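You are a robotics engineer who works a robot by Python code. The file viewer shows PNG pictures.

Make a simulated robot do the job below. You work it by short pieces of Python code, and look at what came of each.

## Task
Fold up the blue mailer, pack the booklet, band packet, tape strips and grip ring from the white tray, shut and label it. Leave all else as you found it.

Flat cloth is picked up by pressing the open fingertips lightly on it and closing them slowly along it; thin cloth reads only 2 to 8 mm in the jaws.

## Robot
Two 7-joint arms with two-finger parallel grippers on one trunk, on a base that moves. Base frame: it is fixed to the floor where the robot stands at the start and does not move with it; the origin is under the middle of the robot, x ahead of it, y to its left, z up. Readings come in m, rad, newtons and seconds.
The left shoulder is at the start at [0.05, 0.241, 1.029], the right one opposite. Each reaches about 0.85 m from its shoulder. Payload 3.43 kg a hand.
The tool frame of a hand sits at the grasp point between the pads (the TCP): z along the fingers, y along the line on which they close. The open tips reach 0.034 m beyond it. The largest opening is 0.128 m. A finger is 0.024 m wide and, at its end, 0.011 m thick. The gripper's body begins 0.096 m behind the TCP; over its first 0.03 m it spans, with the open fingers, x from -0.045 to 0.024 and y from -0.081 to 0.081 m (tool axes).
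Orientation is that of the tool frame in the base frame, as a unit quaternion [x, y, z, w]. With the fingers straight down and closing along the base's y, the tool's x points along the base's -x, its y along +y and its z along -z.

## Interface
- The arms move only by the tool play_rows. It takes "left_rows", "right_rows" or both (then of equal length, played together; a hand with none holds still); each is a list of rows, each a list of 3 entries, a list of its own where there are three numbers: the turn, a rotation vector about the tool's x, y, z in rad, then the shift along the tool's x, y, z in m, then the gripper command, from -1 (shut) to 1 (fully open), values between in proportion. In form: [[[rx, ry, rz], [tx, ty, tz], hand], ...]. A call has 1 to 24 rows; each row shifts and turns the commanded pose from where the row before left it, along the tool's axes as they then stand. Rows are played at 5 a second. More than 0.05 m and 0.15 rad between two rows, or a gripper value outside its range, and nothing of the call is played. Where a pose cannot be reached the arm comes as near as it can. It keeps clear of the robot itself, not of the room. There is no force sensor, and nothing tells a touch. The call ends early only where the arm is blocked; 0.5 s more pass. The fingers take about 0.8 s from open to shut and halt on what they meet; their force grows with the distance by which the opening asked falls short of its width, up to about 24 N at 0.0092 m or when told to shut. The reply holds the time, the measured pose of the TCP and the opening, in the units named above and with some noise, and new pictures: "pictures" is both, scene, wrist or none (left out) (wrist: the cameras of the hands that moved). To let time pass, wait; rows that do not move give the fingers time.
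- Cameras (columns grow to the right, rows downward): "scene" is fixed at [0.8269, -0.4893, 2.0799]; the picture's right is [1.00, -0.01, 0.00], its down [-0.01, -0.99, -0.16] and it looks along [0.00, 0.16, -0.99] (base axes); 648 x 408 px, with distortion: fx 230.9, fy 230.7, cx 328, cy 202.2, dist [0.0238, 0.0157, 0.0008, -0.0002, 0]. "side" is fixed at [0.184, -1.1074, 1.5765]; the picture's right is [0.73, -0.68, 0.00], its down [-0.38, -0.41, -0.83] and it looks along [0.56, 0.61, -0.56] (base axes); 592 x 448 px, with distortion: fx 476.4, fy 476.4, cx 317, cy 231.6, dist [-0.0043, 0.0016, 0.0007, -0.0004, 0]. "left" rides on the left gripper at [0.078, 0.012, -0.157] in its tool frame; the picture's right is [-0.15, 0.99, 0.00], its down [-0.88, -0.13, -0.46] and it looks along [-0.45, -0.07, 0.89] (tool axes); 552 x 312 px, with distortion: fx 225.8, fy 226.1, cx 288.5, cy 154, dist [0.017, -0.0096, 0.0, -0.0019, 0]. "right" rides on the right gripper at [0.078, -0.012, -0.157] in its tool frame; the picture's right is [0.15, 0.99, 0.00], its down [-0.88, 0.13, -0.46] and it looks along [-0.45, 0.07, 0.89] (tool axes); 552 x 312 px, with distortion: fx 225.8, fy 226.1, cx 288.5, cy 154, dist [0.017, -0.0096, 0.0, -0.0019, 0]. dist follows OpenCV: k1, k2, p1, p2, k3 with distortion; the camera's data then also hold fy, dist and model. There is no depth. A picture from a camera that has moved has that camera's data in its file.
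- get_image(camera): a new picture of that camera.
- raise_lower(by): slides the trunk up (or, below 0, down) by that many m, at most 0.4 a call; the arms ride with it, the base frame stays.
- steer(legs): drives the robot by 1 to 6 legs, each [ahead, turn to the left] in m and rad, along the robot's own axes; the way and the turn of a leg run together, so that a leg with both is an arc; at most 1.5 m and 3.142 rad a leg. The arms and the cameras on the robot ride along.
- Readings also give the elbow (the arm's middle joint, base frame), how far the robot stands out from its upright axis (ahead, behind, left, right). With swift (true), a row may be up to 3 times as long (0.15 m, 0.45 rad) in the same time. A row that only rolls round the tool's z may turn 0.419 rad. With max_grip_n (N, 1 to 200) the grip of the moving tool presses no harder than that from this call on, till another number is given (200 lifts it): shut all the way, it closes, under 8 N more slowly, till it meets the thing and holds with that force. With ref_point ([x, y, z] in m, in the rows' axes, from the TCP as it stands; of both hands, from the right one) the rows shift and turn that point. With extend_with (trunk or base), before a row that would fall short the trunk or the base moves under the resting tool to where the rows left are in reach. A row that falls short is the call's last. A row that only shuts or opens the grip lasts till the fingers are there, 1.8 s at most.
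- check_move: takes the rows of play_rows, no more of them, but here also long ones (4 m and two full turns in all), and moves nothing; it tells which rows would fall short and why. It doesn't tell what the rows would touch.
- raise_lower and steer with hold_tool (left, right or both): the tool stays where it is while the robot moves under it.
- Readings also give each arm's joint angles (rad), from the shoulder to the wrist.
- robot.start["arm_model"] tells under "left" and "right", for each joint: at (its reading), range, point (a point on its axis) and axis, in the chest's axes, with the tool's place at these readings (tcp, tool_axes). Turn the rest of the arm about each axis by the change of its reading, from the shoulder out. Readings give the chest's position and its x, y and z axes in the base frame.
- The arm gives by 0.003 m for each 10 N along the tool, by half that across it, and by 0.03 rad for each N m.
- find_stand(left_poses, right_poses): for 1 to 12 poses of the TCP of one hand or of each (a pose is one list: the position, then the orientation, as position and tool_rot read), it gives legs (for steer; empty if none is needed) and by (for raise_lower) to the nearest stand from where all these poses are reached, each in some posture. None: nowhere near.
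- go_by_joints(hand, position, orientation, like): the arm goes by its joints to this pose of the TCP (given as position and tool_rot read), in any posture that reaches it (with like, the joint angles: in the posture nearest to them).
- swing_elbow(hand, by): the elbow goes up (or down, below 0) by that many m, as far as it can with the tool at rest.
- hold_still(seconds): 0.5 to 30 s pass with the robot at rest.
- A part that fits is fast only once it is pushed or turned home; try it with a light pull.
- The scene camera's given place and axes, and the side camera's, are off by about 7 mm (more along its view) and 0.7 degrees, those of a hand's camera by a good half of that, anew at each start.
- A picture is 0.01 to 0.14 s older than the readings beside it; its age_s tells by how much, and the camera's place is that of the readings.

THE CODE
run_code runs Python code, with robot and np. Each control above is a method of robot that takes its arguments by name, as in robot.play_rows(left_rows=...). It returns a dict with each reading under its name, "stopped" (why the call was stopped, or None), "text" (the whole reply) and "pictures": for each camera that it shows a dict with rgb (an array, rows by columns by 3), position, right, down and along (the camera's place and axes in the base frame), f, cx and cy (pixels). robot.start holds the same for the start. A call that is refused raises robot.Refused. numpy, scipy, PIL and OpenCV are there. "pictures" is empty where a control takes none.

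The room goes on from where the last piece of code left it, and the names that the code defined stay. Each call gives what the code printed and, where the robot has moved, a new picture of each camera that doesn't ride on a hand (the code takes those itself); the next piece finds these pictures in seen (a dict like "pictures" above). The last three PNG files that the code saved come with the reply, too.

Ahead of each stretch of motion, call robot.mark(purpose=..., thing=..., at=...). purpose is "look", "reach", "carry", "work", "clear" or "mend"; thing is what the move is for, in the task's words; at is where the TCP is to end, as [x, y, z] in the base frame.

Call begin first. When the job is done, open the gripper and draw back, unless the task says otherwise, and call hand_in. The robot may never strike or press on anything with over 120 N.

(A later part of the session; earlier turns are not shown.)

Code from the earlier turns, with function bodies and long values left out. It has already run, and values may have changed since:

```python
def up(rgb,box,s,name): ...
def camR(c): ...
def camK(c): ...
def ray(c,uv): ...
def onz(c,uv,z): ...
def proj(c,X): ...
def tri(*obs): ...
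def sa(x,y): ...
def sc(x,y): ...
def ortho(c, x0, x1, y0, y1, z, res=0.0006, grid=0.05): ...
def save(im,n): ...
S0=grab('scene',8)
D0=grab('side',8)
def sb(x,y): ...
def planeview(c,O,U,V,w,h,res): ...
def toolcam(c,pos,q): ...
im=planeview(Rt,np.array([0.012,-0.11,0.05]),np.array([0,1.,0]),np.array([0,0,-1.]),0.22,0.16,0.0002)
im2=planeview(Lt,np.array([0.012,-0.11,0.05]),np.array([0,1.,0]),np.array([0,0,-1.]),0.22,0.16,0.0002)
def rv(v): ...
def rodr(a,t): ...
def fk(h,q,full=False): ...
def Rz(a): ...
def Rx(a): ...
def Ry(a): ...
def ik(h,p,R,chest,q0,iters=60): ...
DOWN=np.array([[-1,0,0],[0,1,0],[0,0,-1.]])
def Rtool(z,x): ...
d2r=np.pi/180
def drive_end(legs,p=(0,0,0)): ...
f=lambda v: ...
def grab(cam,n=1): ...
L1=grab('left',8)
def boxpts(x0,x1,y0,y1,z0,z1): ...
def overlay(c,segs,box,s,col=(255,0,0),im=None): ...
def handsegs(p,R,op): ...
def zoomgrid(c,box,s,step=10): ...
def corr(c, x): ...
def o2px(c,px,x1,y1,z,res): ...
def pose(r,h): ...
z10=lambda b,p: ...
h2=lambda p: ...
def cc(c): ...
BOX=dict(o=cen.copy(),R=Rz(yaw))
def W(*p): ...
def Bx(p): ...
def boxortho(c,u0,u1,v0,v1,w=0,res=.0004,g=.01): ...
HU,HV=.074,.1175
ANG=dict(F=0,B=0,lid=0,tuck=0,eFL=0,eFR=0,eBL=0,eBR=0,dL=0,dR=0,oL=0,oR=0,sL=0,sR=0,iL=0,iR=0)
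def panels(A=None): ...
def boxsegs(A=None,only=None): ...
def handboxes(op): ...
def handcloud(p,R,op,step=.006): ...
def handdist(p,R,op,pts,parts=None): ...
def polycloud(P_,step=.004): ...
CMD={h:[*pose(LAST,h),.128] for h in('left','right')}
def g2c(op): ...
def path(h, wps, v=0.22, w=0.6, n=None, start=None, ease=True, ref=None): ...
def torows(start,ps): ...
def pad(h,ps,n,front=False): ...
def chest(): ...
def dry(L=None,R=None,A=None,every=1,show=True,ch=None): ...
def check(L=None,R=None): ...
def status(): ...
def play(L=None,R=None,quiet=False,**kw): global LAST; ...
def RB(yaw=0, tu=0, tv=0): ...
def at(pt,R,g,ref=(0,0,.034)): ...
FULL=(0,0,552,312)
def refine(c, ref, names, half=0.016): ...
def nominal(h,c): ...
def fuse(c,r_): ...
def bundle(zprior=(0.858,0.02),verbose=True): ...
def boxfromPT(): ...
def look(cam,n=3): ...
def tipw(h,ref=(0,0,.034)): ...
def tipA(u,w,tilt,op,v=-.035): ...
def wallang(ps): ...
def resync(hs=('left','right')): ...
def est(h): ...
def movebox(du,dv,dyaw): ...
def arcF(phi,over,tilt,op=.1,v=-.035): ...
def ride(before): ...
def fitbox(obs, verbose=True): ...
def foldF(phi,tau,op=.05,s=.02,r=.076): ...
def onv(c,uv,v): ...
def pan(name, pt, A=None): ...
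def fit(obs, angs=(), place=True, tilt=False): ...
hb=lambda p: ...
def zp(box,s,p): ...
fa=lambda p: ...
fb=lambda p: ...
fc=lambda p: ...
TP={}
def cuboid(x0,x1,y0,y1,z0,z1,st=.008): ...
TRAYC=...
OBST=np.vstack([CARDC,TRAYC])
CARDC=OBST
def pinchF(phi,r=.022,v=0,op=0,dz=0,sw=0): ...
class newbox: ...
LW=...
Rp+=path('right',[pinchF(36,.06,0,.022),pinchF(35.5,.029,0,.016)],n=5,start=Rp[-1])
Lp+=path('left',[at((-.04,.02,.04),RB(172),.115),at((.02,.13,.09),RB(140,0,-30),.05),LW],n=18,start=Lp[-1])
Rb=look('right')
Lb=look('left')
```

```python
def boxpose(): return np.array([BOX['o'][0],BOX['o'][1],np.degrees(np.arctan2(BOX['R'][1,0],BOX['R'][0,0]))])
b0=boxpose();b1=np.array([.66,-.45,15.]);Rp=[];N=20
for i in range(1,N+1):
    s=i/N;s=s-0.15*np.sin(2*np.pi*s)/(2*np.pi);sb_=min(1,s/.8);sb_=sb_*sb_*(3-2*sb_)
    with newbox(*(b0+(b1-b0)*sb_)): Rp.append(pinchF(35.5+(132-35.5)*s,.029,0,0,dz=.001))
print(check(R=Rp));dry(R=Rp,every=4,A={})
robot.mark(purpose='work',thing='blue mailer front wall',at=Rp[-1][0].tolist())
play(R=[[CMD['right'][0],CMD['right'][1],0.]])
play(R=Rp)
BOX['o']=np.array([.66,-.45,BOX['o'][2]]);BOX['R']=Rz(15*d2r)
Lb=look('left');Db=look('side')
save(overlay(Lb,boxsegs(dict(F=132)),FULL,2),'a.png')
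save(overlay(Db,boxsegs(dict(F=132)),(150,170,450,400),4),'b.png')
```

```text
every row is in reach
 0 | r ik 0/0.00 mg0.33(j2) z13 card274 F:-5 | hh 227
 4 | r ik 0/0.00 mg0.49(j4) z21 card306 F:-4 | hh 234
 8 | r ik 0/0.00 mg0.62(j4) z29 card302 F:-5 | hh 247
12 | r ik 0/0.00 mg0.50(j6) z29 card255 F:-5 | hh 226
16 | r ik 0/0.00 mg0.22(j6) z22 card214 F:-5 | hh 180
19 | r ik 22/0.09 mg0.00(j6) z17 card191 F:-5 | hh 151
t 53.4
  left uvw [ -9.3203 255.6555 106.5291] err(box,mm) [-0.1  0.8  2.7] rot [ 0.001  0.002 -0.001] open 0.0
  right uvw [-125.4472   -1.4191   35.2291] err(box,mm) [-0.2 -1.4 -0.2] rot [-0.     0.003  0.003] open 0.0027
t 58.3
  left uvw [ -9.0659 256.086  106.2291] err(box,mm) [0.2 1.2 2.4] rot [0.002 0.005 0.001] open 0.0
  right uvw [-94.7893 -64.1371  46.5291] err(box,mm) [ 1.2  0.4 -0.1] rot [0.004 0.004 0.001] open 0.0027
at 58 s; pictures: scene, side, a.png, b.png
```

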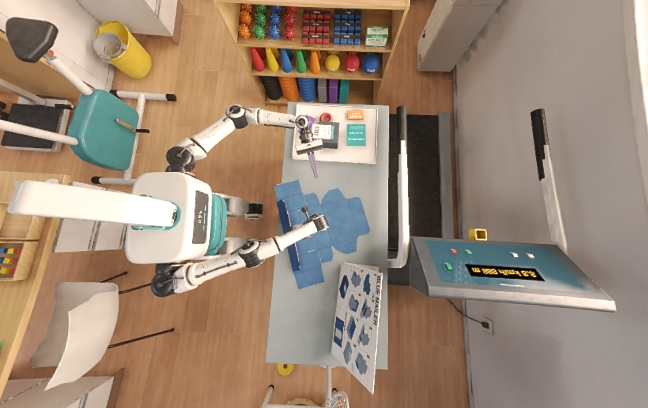

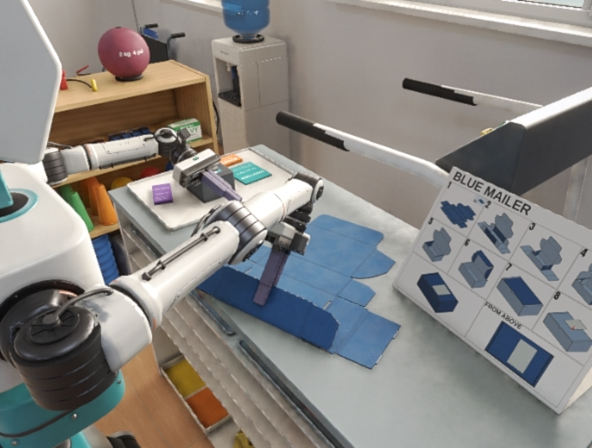

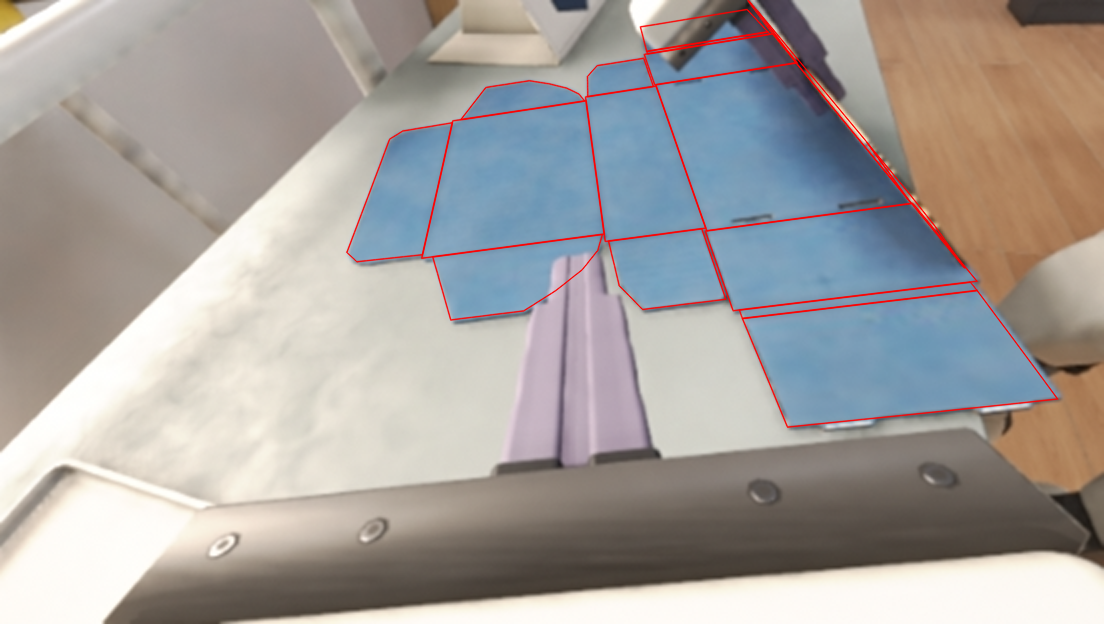

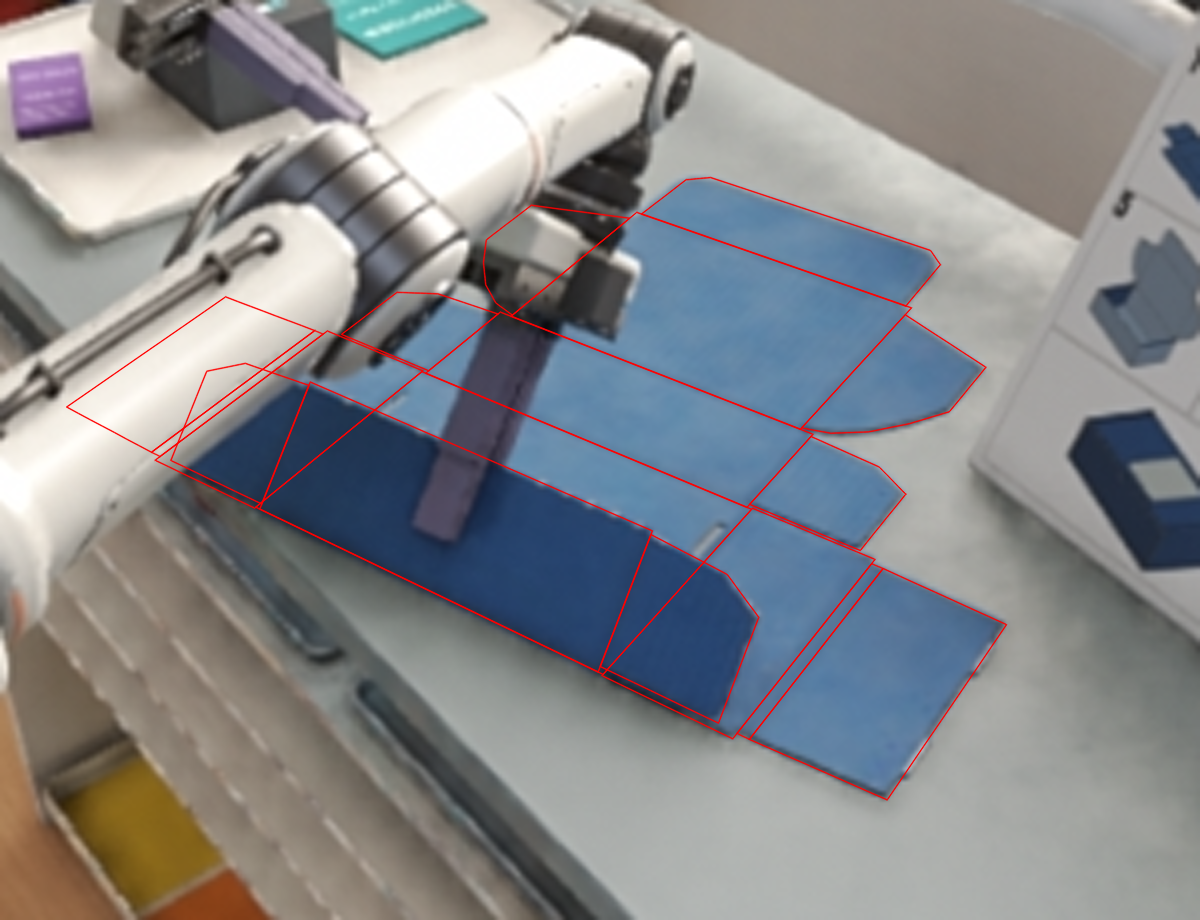

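```python
CMD['left'][0]=CMD['left'][0]+[0,.0007,.0015]
ANG['F']=90
B0=dict(BOX)
def tipped(a,B=None,piv=.364):
    # front raised by a degrees, far end on the table, front crease not shifted along u
    B=B or B0;R=B['R']@Ry(a*d2r);c=B['o']+B['R']@[-HU,0,(piv+HU)*np.sin(a*d2r)]
    return dict(o=c-R@[-HU,0,0],R=R)
Rp=[];N=9
for i in range(1,N+1):
    s=i/N;s=s-0.15*np.sin(2*np.pi*s)/(2*np.pi);BOX.update(tipped(17*s));Rp.append(pinchF(132-42*min(1,s*1.3),.029,0,0,dz=.001))
BT=dict(BOX);BOX.update(B0)
RLi=RB(90,0,-70)
Lp=path('left',[at((.166,.215,.04),RB(90,0,-68),0),at((.166,.19,.0115),RLi,0)],n=N)
Lp2=path('left',[at((.166,.078,.0115),RLi,0)],n=5,start=Lp[-1])
BOX.update(BT);dry(Lp+Lp2,Rp,every=1);BOX.update(B0);print(check(Lp+Lp2,Rp))
```

```text
0 | l ik 0/0.00 mg0.81(j6) z74 card30  | r ik 0/0.00 mg0.06(j6) z31 card202 base:-8 B:8 F:16 | hh 165
 1 | l ik 0/0.00 mg0.81(j6) z65 card21  | r ik 0/0.00 mg0.12(j6) z46 card215 base:-8 F:2 | hh 183
 2 | l ik 0/0.00 mg0.82(j6) z55 card13  | r ik 0/0.00 mg0.19(j6) z63 card230 base:-8 F:9 | hh 207
 3 | l ik 0/0.00 mg0.83(j6) z44 card12  | r ik 0/0.00 mg0.25(j6) z80 card248 base:-5 F:15 | hh 235
 4 | l ik 0/0.00 mg0.83(j6) z34 card5  | r ik 0/0.00 mg0.31(j6) z99 card266 base:-5 F:4 | hh 253
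 5 | l ik 0/0.00 mg0.83(j6) z24 card4  | r ik 0/0.00 mg0.35(j6) z116 card285 F:-7 base:-5 | hh 274
 6 | l ik 0/0.00 mg0.84(j6) z16 card-2  | r ik 0/0.00 mg0.36(j6) z131 card298 F:-5 base:5 | hh 291
 7 | l ik 0/0.00 mg0.84(j6) z9 card-8  | r ik 0/0.00 mg0.32(j6) z144 card300 F:-3 base:17 | hh 297
 8 | l ik 0/0.00 mg0.85(j6) z3 card-12  | r ik 0/0.00 mg0.28(j6) z155 card302 F:-0 | hh 301
 9 | l ik 0/0.00 mg0.88(j6) z3 card-7  | r ik 0/0.00 mg0.28(j6) z155 card302 F:-0 | hh 287
10 | l ik 0/0.00 mg0.91(j6) z3 card1 dL:20 | r ik 0/0.00 mg0.29(j6) z155 card302 F:-0 | hh 270
11 | l ik 0/0.00 mg0.92(j4) z3 card4 dL:9 | r ik 0/0.00 mg0.29(j6) z155 card302 F:-0 | hh 253
12 | l ik 0/0.00 mg0.91(j4) z3 card17 dL:2 | r ik 0/0.00 mg0.29(j6) z155 card302 F:-0 | hh 239
13 | l ik 0/0.00 mg0.90(j4) z3 card36 dL:-3 eBL:7 lid:15 | r ik 0/0.00 mg0.29(j6) z155 card302 F:-0 | hh 227
every row is in reach
at 58 s; pictures: scene, side
```

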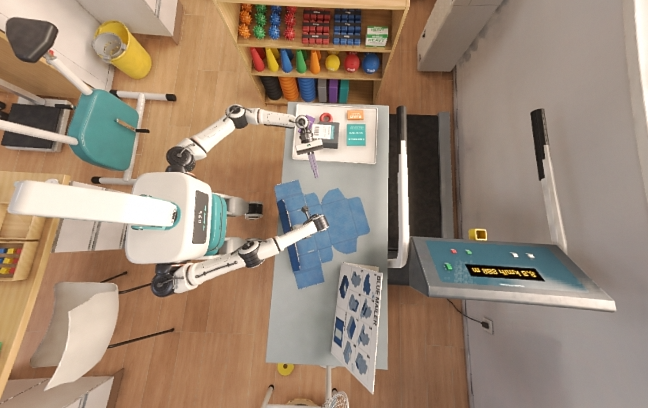

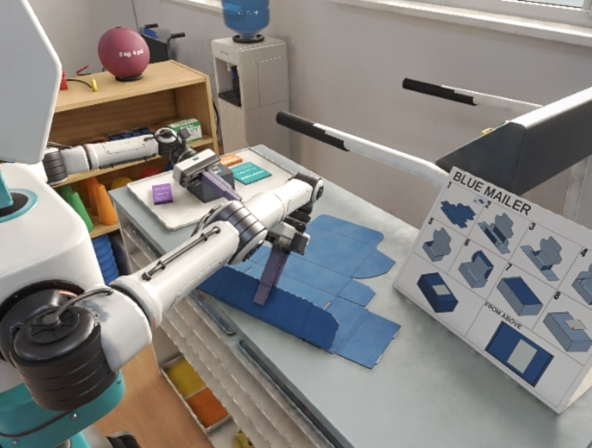

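```python
Rp=[];N=9
for i in range(1,N+1):
    s=i/N;s=s-0.15*np.sin(2*np.pi*s)/(2*np.pi);BOX.update(tipped(20*s));Rp.append(pinchF(132-42*min(1,s*1.3),.029,0,0,dz=.001))
BT=dict(BOX);BOX.update(B0)
Lp=path('left',[at((.160,.185,.042),RB(90,0,-63),0)],n=N)
Lp2=path('left',[at((.160,.135,.02),RB(90,0,-66),0),at((.163,.078,.0115),RLi,0)],n=6,start=Lp[-1])
BOX.update(BT);dry(Lp+Lp2,Rp,every=1);BOX.update(B0)
robot.mark(purpose='work',thing='blue mailer back wall',at=Rp[-1][0].tolist())
play(Lp,Rp)
Lb=look('left');Db=look('side')
BOX.update(BT)
save(overlay(Lb,boxsegs(),FULL,2),'a.png')
save(overlay(Db,boxsegs(),(150,120,450,400),4),'b.png');BOX.update(B0)
```

```text
0 | l ik 0/0.00 mg0.82(j6) z78 card36  | r ik 0/0.00 mg0.04(j6) z33 card203 base:-8 B:-2 | hh 161
 1 | l ik 0/0.00 mg0.83(j6) z73 card35  | r ik 0/0.00 mg0.10(j6) z50 card216 base:-8 F:4 B:20 | hh 175
 2 | l ik 0/0.00 mg0.84(j6) z68 card33  | r ik 0/0.00 mg0.16(j6) z69 card232 base:-8 F:-3 | hh 195
 3 | l ik 0/0.00 mg0.86(j6) z62 card33  | r ik 0/0.00 mg0.22(j6) z90 card249 base:-5 F:9 | hh 221
 4 | l ik 0/0.00 mg0.87(j6) z55 card35  | r ik 0/0.00 mg0.26(j6) z111 card268 base:-5 F:8 | hh 236
 5 | l ik 0/0.00 mg0.88(j6) z49 card38  | r ik 0/0.00 mg0.30(j6) z131 card287 F:-5 base:-5 | hh 255
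 6 | l ik 0/0.00 mg0.90(j6) z43 card37  | r ik 0/0.00 mg0.31(j6) z148 card301 F:-5 base:1 | hh 264
 7 | l ik 0/0.00 mg0.91(j6) z38 card36  | r ik 0/0.00 mg0.26(j6) z163 card303 F:-4 base:16 | hh 262
 8 | l ik 0/0.00 mg0.91(j6) z34 card35  | r ik 0/0.00 mg0.21(j6) z176 card305 F:-0 | hh 261
 9 | l ik 0/0.00 mg0.93(j6) z26 card31 dL:16 | r ik 0/0.00 mg0.21(j6) z176 card305 F:-0 | hh 257
10 | l ik 0/0.00 mg0.96(j6) z18 card27 dL:16 iL:19 | r ik 0/0.00 mg0.21(j6) z176 card305 F:-0 | hh 253
11 | l ik 0/0.00 mg0.98(j6) z11 card24 dL:11 iL:19 | r ik 0/0.00 mg0.21(j6) z176 card305 F:-0 | hh 247
12 | l ik 0/0.00 mg0.99(j6) z7 card21 dL:8 iL:20 | r ik 0/0.00 mg0.21(j6) z176 card305 F:-0 | hh 242
13 | l ik 0/0.00 mg0.95(j4) z4 card24 dL:5 | r ik 0/0.00 mg0.21(j6) z176 card305 F:-0 | hh 238
14 | l ik 0/0.00 mg0.92(j4) z3 card37 dL:2 eBL:7 | r ik 0/0.00 mg0.21(j6) z176 card305 F:-0 | hh 230
t 60.7
  left uvw [160.4192 213.8678  57.9291] err(box,mm) [ 0.4 -1.4  0.5] rot [-0.001 -0.003 -0.002] open 0.0
  right uvw [-52.2992  -0.0662 208.8291] err(box,mm) [ 0.2 -0.1  0. ] rot [-0.     0.007  0.003] open 0.0027
at 61 s; pictures: scene, side, a.png, b.png
```

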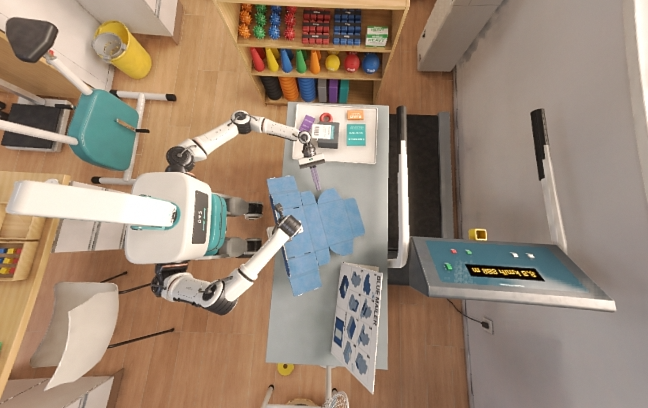

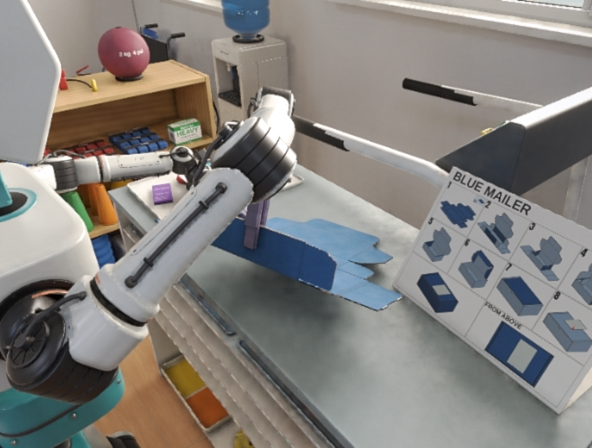

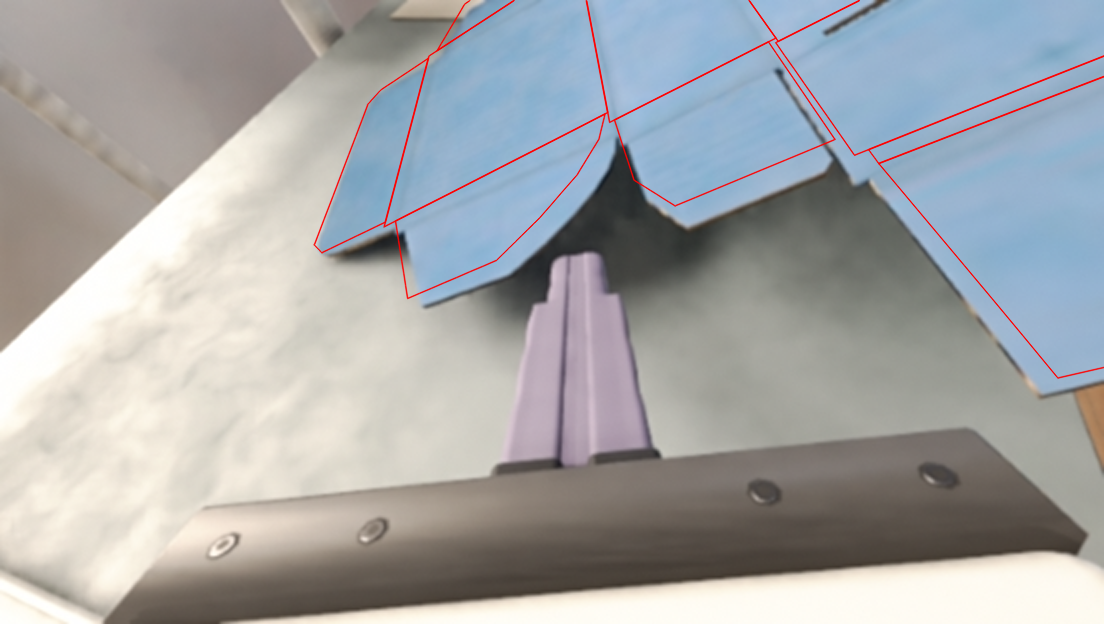

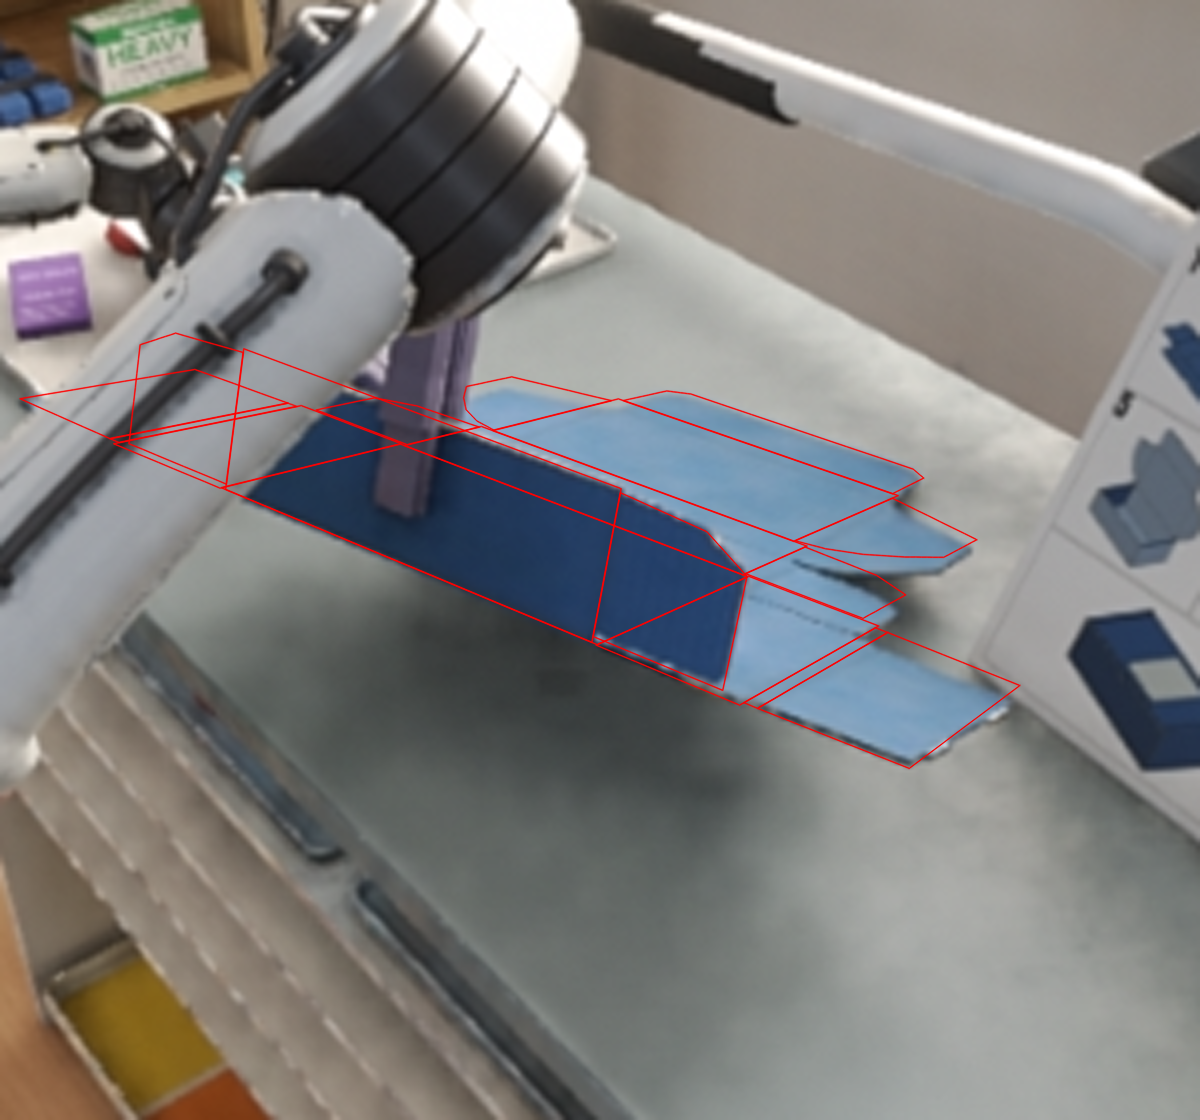

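```python
robot.mark(purpose='reach',thing='blue mailer back wall',at=Lp2[-1][0].tolist())
play(L=Lp2,quiet=True)
def fronted(h,a,B=None):
    B=B or B0;R=B['R']@Ry(a*d2r);c=B['o']+B['R']@[-HU,0,h];return dict(o=c-R@[-HU,0,0],R=R)
Rp=[];N=8;h0=(.364+HU)*np.sin(20*d2r)
for i in range(1,N+1):
    s=i/N;s=s-0.8*np.sin(2*np.pi*s)/(2*np.pi)*.4;BOX.update(fronted(h0*(1-s),20-27*s));Rp.append(pinchF(90,.029,0,0,dz=.001))
BT=dict(BOX);BOX.update(B0)
robot.mark(purpose='carry',thing='blue mailer',at=Rp[-1][0].tolist())
play(R=Rp,quiet=True)
play(R=[[CMD['right'][0],CMD['right'][1],.03]])
Lb=look('left');Db=look('side');Rb=look('right')
BOX.update(BT)
save(np.vstack([overlay(c,boxsegs(),FULL,2) for c in(Lb,Rb)]),'a.png')
save(overlay(Db,boxsegs(),(150,120,450,400),4),'b.png');BOX.update(B0)
```

```text
t 65.7
  left uvw [163.6186 109.897   24.3291] err(box,mm) [ 0.6 -0.1  1.2] rot [ 0.001  0.005 -0.002] open 0.0
  right uvw [-81.4744  -1.1521  62.4291] err(box,mm) [ 0.2 -1.2  0.1] rot [ 0.004  0.003 -0.   ] open 0.0302
at 66 s; pictures: scene, side, a.png, b.png
```

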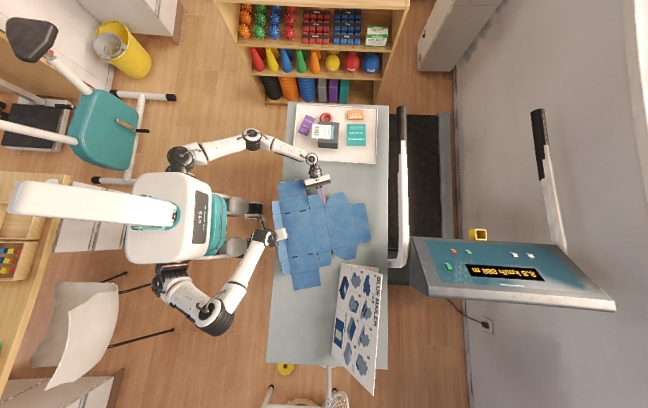

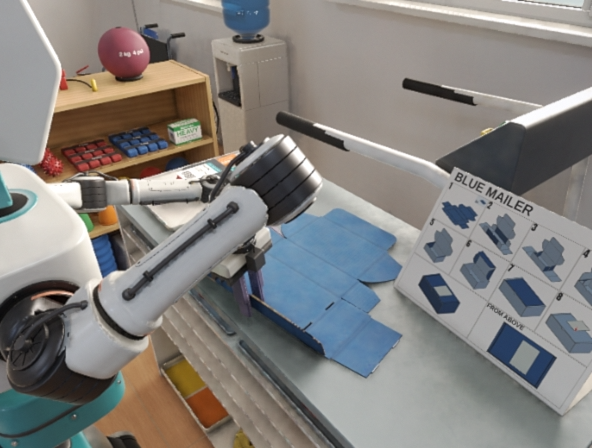

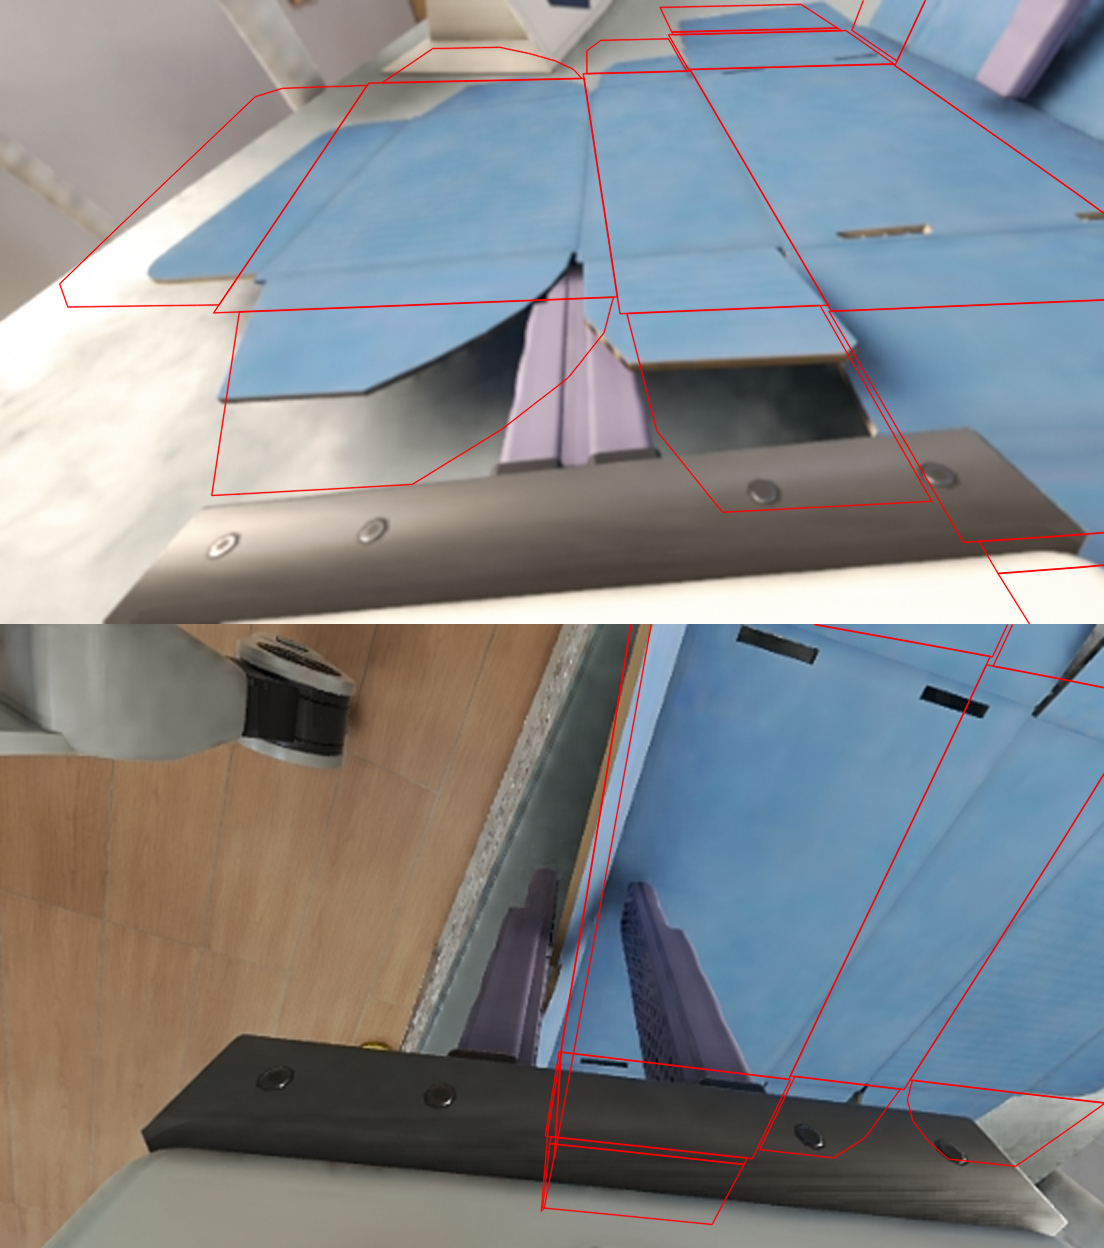

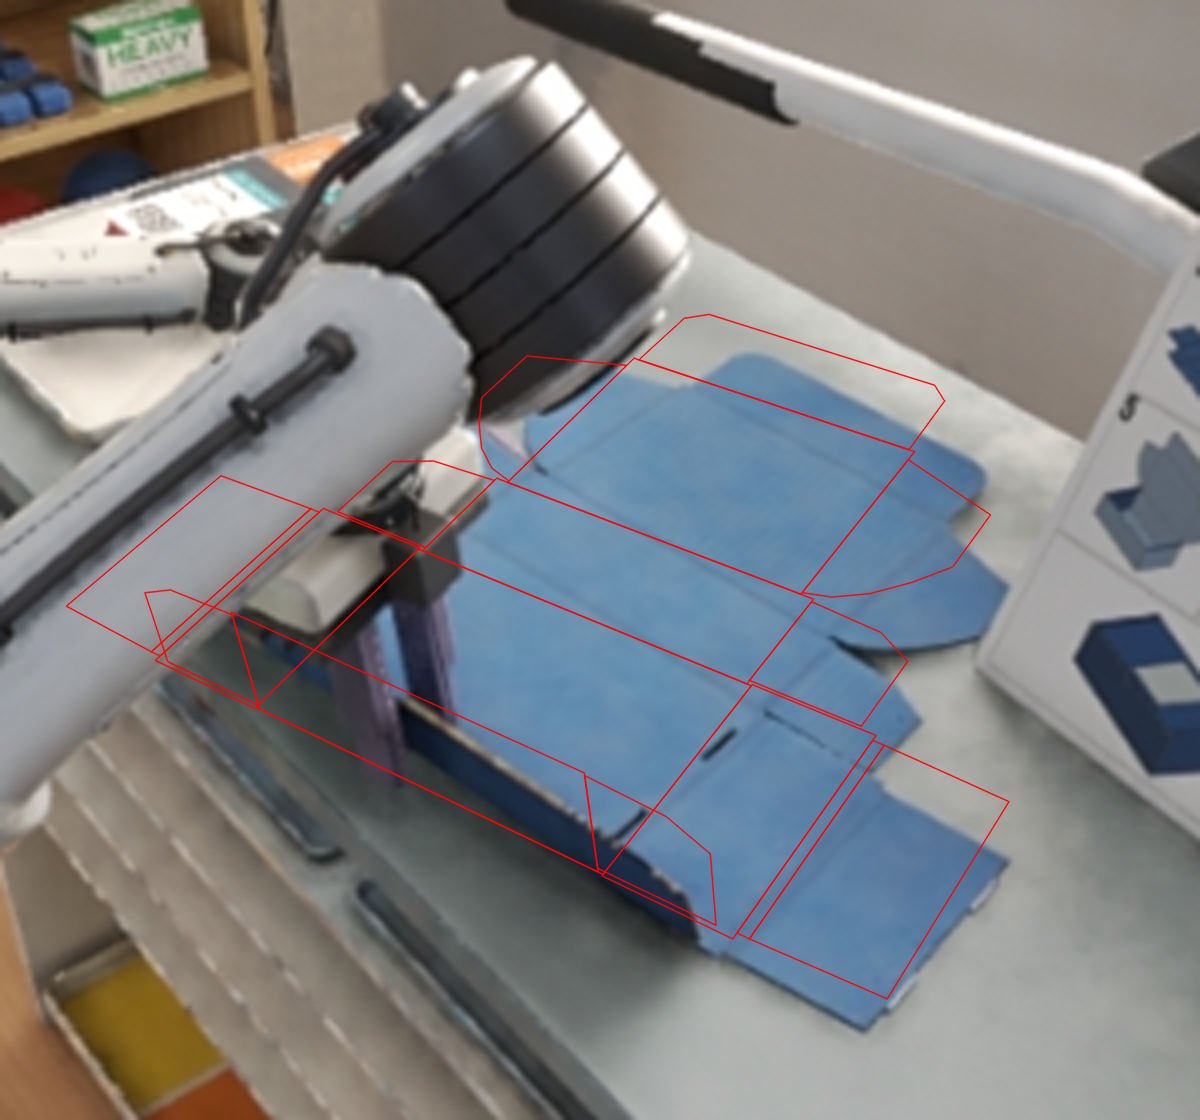

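```python
fd=lambda p,o=(150,120),s=4:zp(o,s,p)
BOX.update(BT)
ob=[(Lb,'base',(.0385,.1114),h2((885,233))),(Lb,'base',(.074,.1175),h2((779,248))),(Lb,'B',(.1505,.11),h2((575,254))),(Lb,'lid',(.297,.104),h2((258,281))),
(Rb,'base',(-.0395,.1114),hb((777,645))),(Rb,'base',(.0385,.1114),hb((954,701))),(Rb,'base',(-.0395,-.1114),hb((603,1063))),(Rb,'base',(.074,.1175),hb((1035,714))),
(Db,'base',(.0385,-.1114),fd((719,744))),(Db,'base',(-.0395,-.1114),fd((627,824))),(Db,'iR',(-.068,-.274),fd((866,1030))),(Db,'iR',(.067,-.274),fd((1008,861))),(Db,'dR',(.262,-.1725),fd((1008,587))),(Db,'B',(.1505,-.11),fd((833,640)))]
fit(ob,['B','lid','oR'],tilt=True)
for F in(70,80):
    im=overlay(Db,boxsegs(dict(F=F),['F','eFR']),(200,260,350,370),7,col=(255,0,0) if F==70 else (0,255,0),im=None if F==70 else im)
    im2=overlay(Rb,boxsegs(dict(F=F),['F','eFR']),(200,0,400,240),4,col=(255,0,0) if F==70 else (0,255,0),im=None if F==70 else im2)
save(im,'a.png');save(im2,'b.png');save(overlay(Lb,boxsegs(),FULL,2),'c.png')
```

```text
box [ 0.6648 -0.4583  0.8847] rotvec deg [ 5.9661 -0.2008  9.6187] {'B': np.float64(-1.7), 'lid': np.float64(-1.6), 'oR': np.float64(2.6)} res [-1.6 -0.3  2.4  0.1  0.6  0.   0.1 -0.3  0.4 -0.3 -0.1  0.7  1.1 -0.1 -0.2 -2.1  0.2 -0.5  0.5  0.4 -0.5  0.3  0.3 -0.3  3.   3.1  0.  -0.6]
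at 66 s; pictures: a.png, b.png, c.png
```

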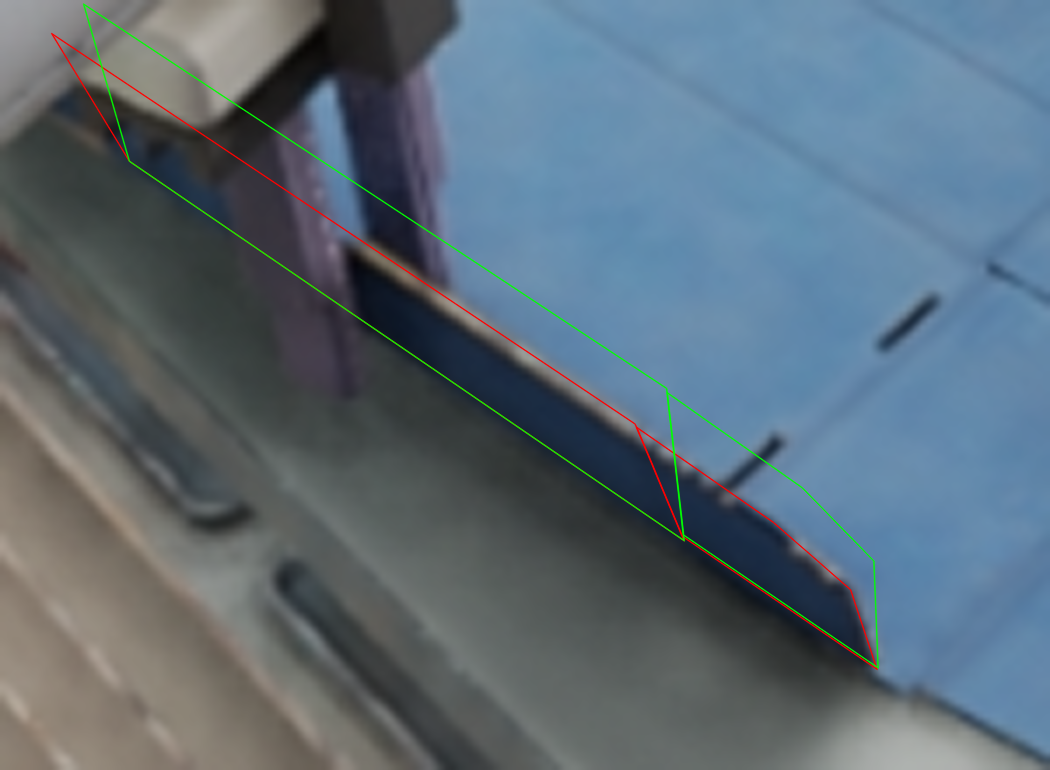

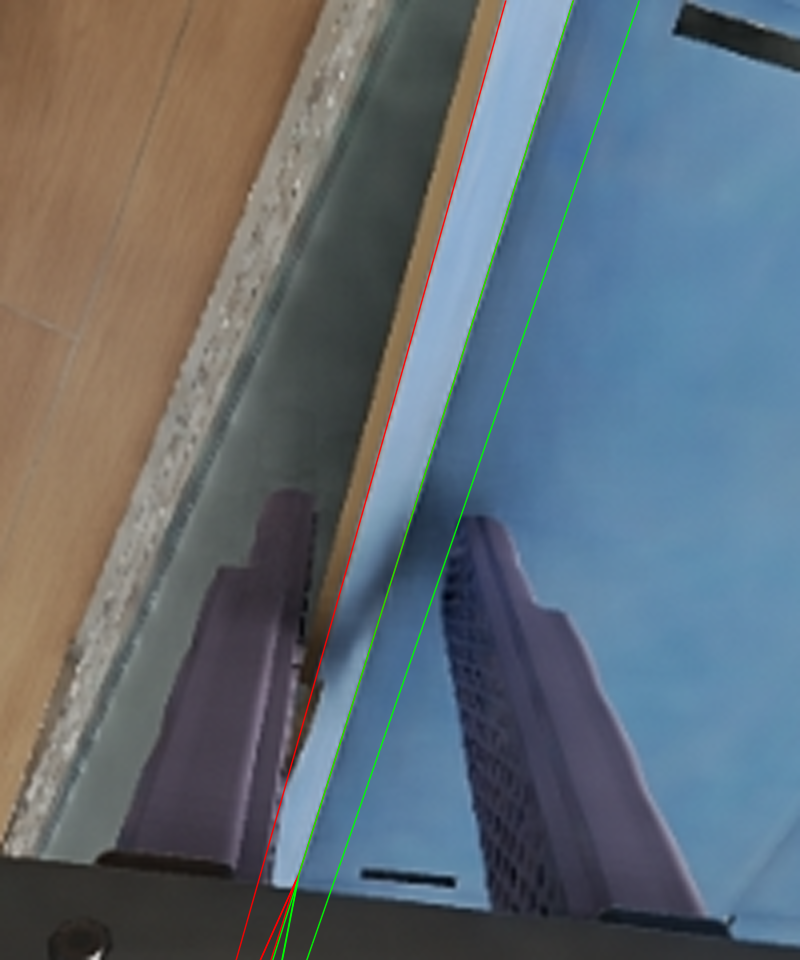

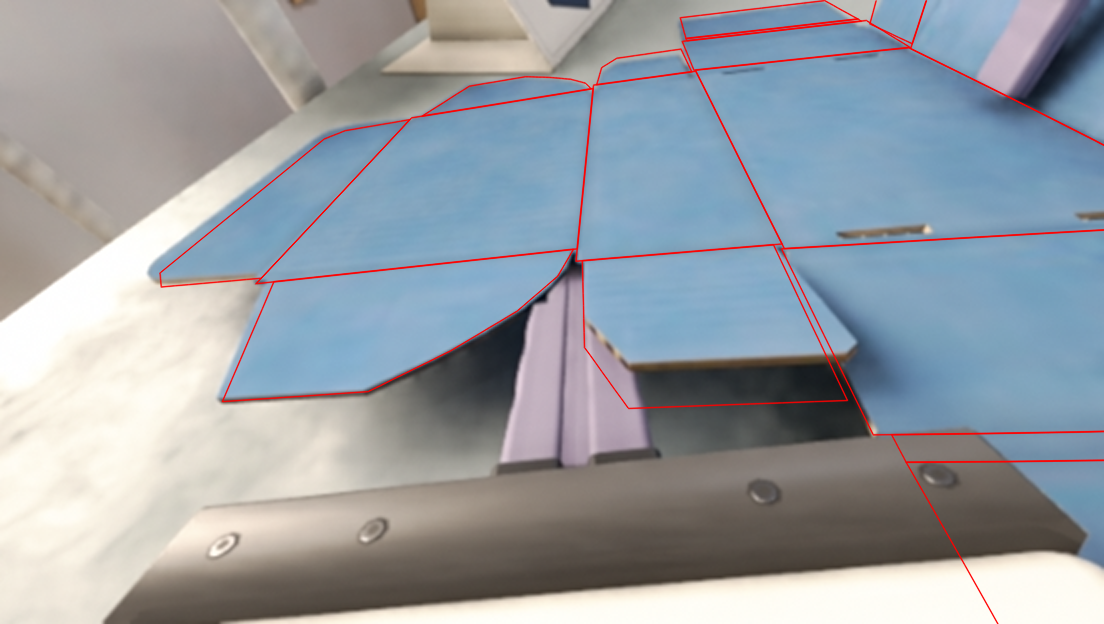

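```python
ANG.update(F=70,B=0,lid=0,oR=0,eBL=20)
print('left tip',tipw('left'),'right',tipw('right'))
BT=dict(BOX);pv=W(0,-.274,0);yw=np.arctan2(BOX['R'][1,0],BOX['R'][0,0])
B0=dict(o=np.r_[(pv+Rz(yw)@[0,.274,0])[:2],.8623],R=Rz(yw));BOX.update(B0);print(boxpose(),tipw('left'))
HE=(.012,0,.034)
RH=RB(0,46)
Rp=path('right',[[CMD['right'][0]+[0,0,.062],CMD['right'][1],.035],at((-.02,.02,.10),RB(-45,22),.08),at((.047,.033,.05),RH,.128,HE)],v=.16)
Rp2=path('right',[at((.052,.033,-.003),RH,.128,HE)],n=7,start=Rp[-1])
BOX.update(BT);print(len(Rp));dry(R=Rp,every=2);BOX.update(B0);dry(R=Rp2,every=6,A=dict(B=20));print(check(R=Rp+Rp2))
```

```text
left tip [151.9182 100.2283 -22.0755] right [-80.2266   1.3778   7.1524]
[ 0.6649 -0.4568  9.5913] [151.7038 100.5089  12.6048]
18
 0 | r ik 0/0.00 mg0.55(j4) z57 card305 F:-1 | hh 216
 2 | r ik 0/0.00 mg0.56(j4) z90 card312 F:-3 | hh 222
 4 | r ik 0/0.00 mg0.54(j4) z90 card308 F:-4 | hh 208
 6 | r ik 0/0.00 mg0.55(j4) z89 card304 F:9 | hh 184
 8 | r ik 0/0.00 mg0.56(j4) z86 card301  | hh 159
10 | r ik 0/0.00 mg0.55(j4) z83 card278  | hh 141
12 | r ik 0/0.00 mg0.53(j4) z74 card253  | hh 124
14 | r ik 0/0.00 mg0.52(j4) z65 card229  | hh 104
16 | r ik 0/0.00 mg0.51(j4) z57 card209  | hh 86
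17 | r ik 0/0.00 mg0.48(j5) z52 card200 base:16 oL:17 | hh 79
 0 | r ik 0/0.00 mg0.42(j3) z46 card198  | hh 76
 6 | r ik 0/0.00 mg0.36(j5) z-1 card184 base:-1 oL:10 B:14 | hh 71
every row is in reach
at 66 s; pictures: scene, side
```

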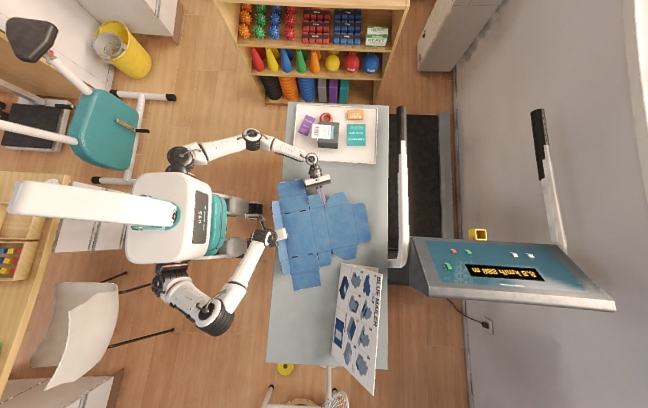

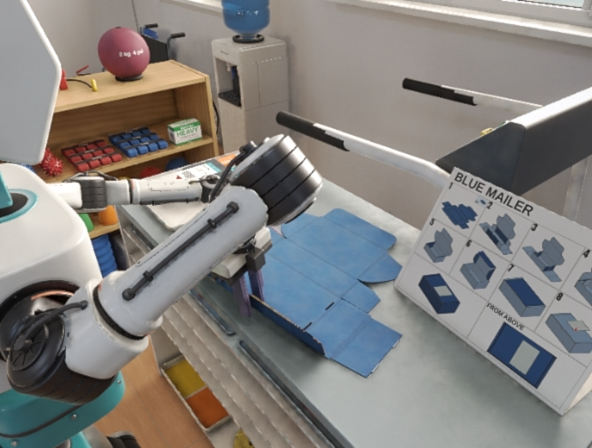

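```python
p,R,_=CMD['right']
Rp=path('right',[[p-R[:,2]*.075-BOX['R'][:,0]*.002,R,.035],at((-.04,.015,.118),RB(-60,16),.06),at((.047,.033,.05),RH,.128,HE)],v=.16)
BOX.update(BT);dry(R=Rp[:9],every=1);BOX.update(B0)
Rp2=path('right',[at((.050,.033,.024),RH,.128,HE)],n=2,start=Rp[-1],ease=False)
Rp2+=path('right',[at((.052,.033,-.0025),RH,.128,HE)],n=7,start=Rp2[-1],ease=False)
RLi=Rz(-3*d2r)@RB(90,0,-70)
Lp2=[CMD['left']]*2+path('left',[at((.162,.078,.0115),RLi,0)],n=5)
robot.mark(purpose='reach',thing='blue mailer back wall',at=Rp2[-1][0].tolist())
play(R=Rp,quiet=True)
Lb=look('left');BOX.update(BT);save(overlay(Lb,boxsegs(),FULL,2),'c.png');BOX.update(B0)
```

```text
0 | r ik 0/0.00 mg0.52(j4) z57 card310 F:5 | hh 222
 1 | r ik 0/0.00 mg0.52(j4) z82 card318 F:6 | hh 230
 2 | r ik 0/0.00 mg0.53(j4) z100 card324 F:9 | hh 231
 3 | r ik 0/0.00 mg0.52(j4) z105 card324 F:13 | hh 228
 4 | r ik 0/0.00 mg0.53(j4) z108 card320 F:13 | hh 218
 5 | r ik 0/0.00 mg0.56(j4) z110 card315 F:13 | hh 205
 6 | r ik 0/0.00 mg0.59(j4) z110 card311 F:19 | hh 191
 7 | r ik 0/0.00 mg0.60(j4) z109 card309  | hh 179
 8 | r ik 0/0.00 mg0.60(j4) z106 card307  | hh 170
at 70 s; pictures: scene, side, c.png
```

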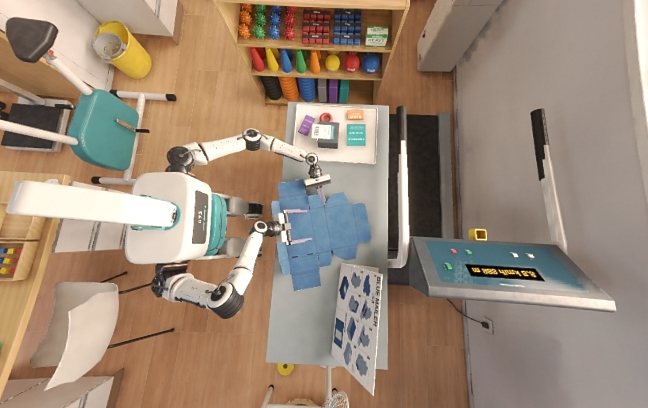

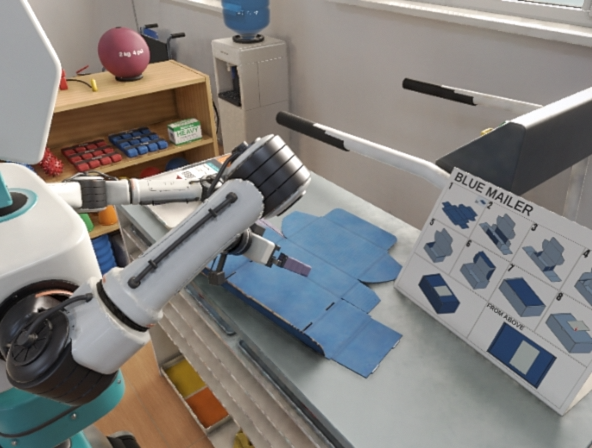

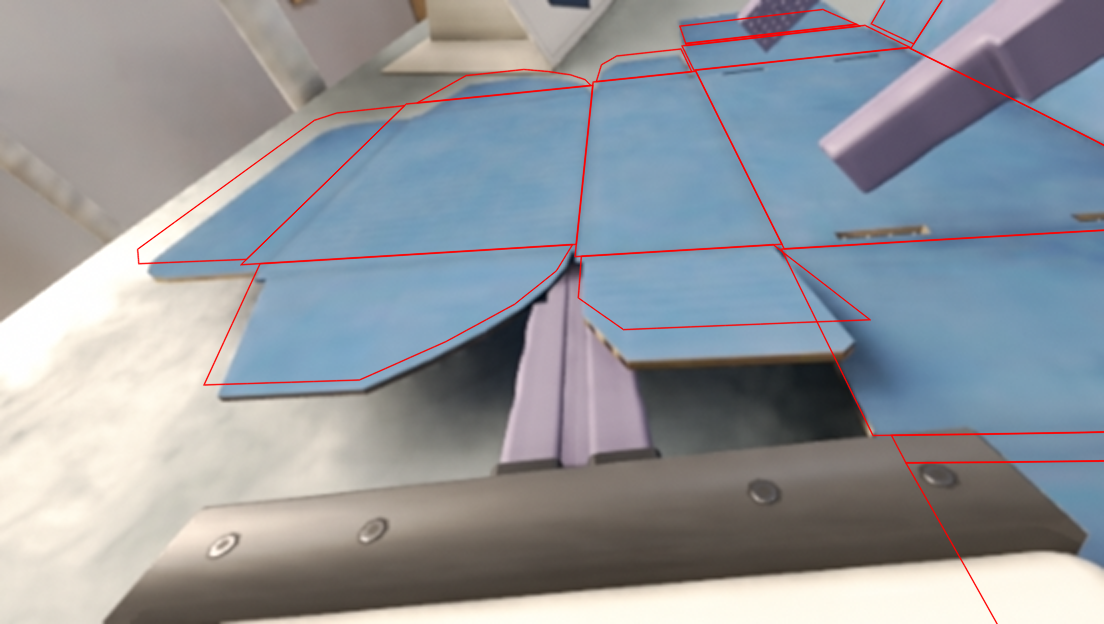

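```python
robot.mark(purpose='work',thing='blue mailer back wall',at=Rp2[-1][0].tolist())
play(Lp2,Rp2)
Lb=look('left');Db=look('side');Rb=look('right')
A=dict(B=22,eBL=15)
save(np.vstack([overlay(c,boxsegs(A),FULL,2) for c in(Lb,Rb)]),'a.png')
save(overlay(Db,boxsegs(A),(150,120,450,400),4),'b.png')
```

```text
t 72.3
  left uvw [161.3899 111.2166  21.5   ] err(box,mm) [-2.3  1.3 -1.6] rot [ 0.007 -0.003  0.003] open 0.0
  right uvw [40.0959 30.8023 36.2   ] err(box,mm) [ 4.2 -2.2  6.4] rot [-0.001 -0.014 -0.009] open 0.128
at 72 s; pictures: scene, side, a.png, b.png
```

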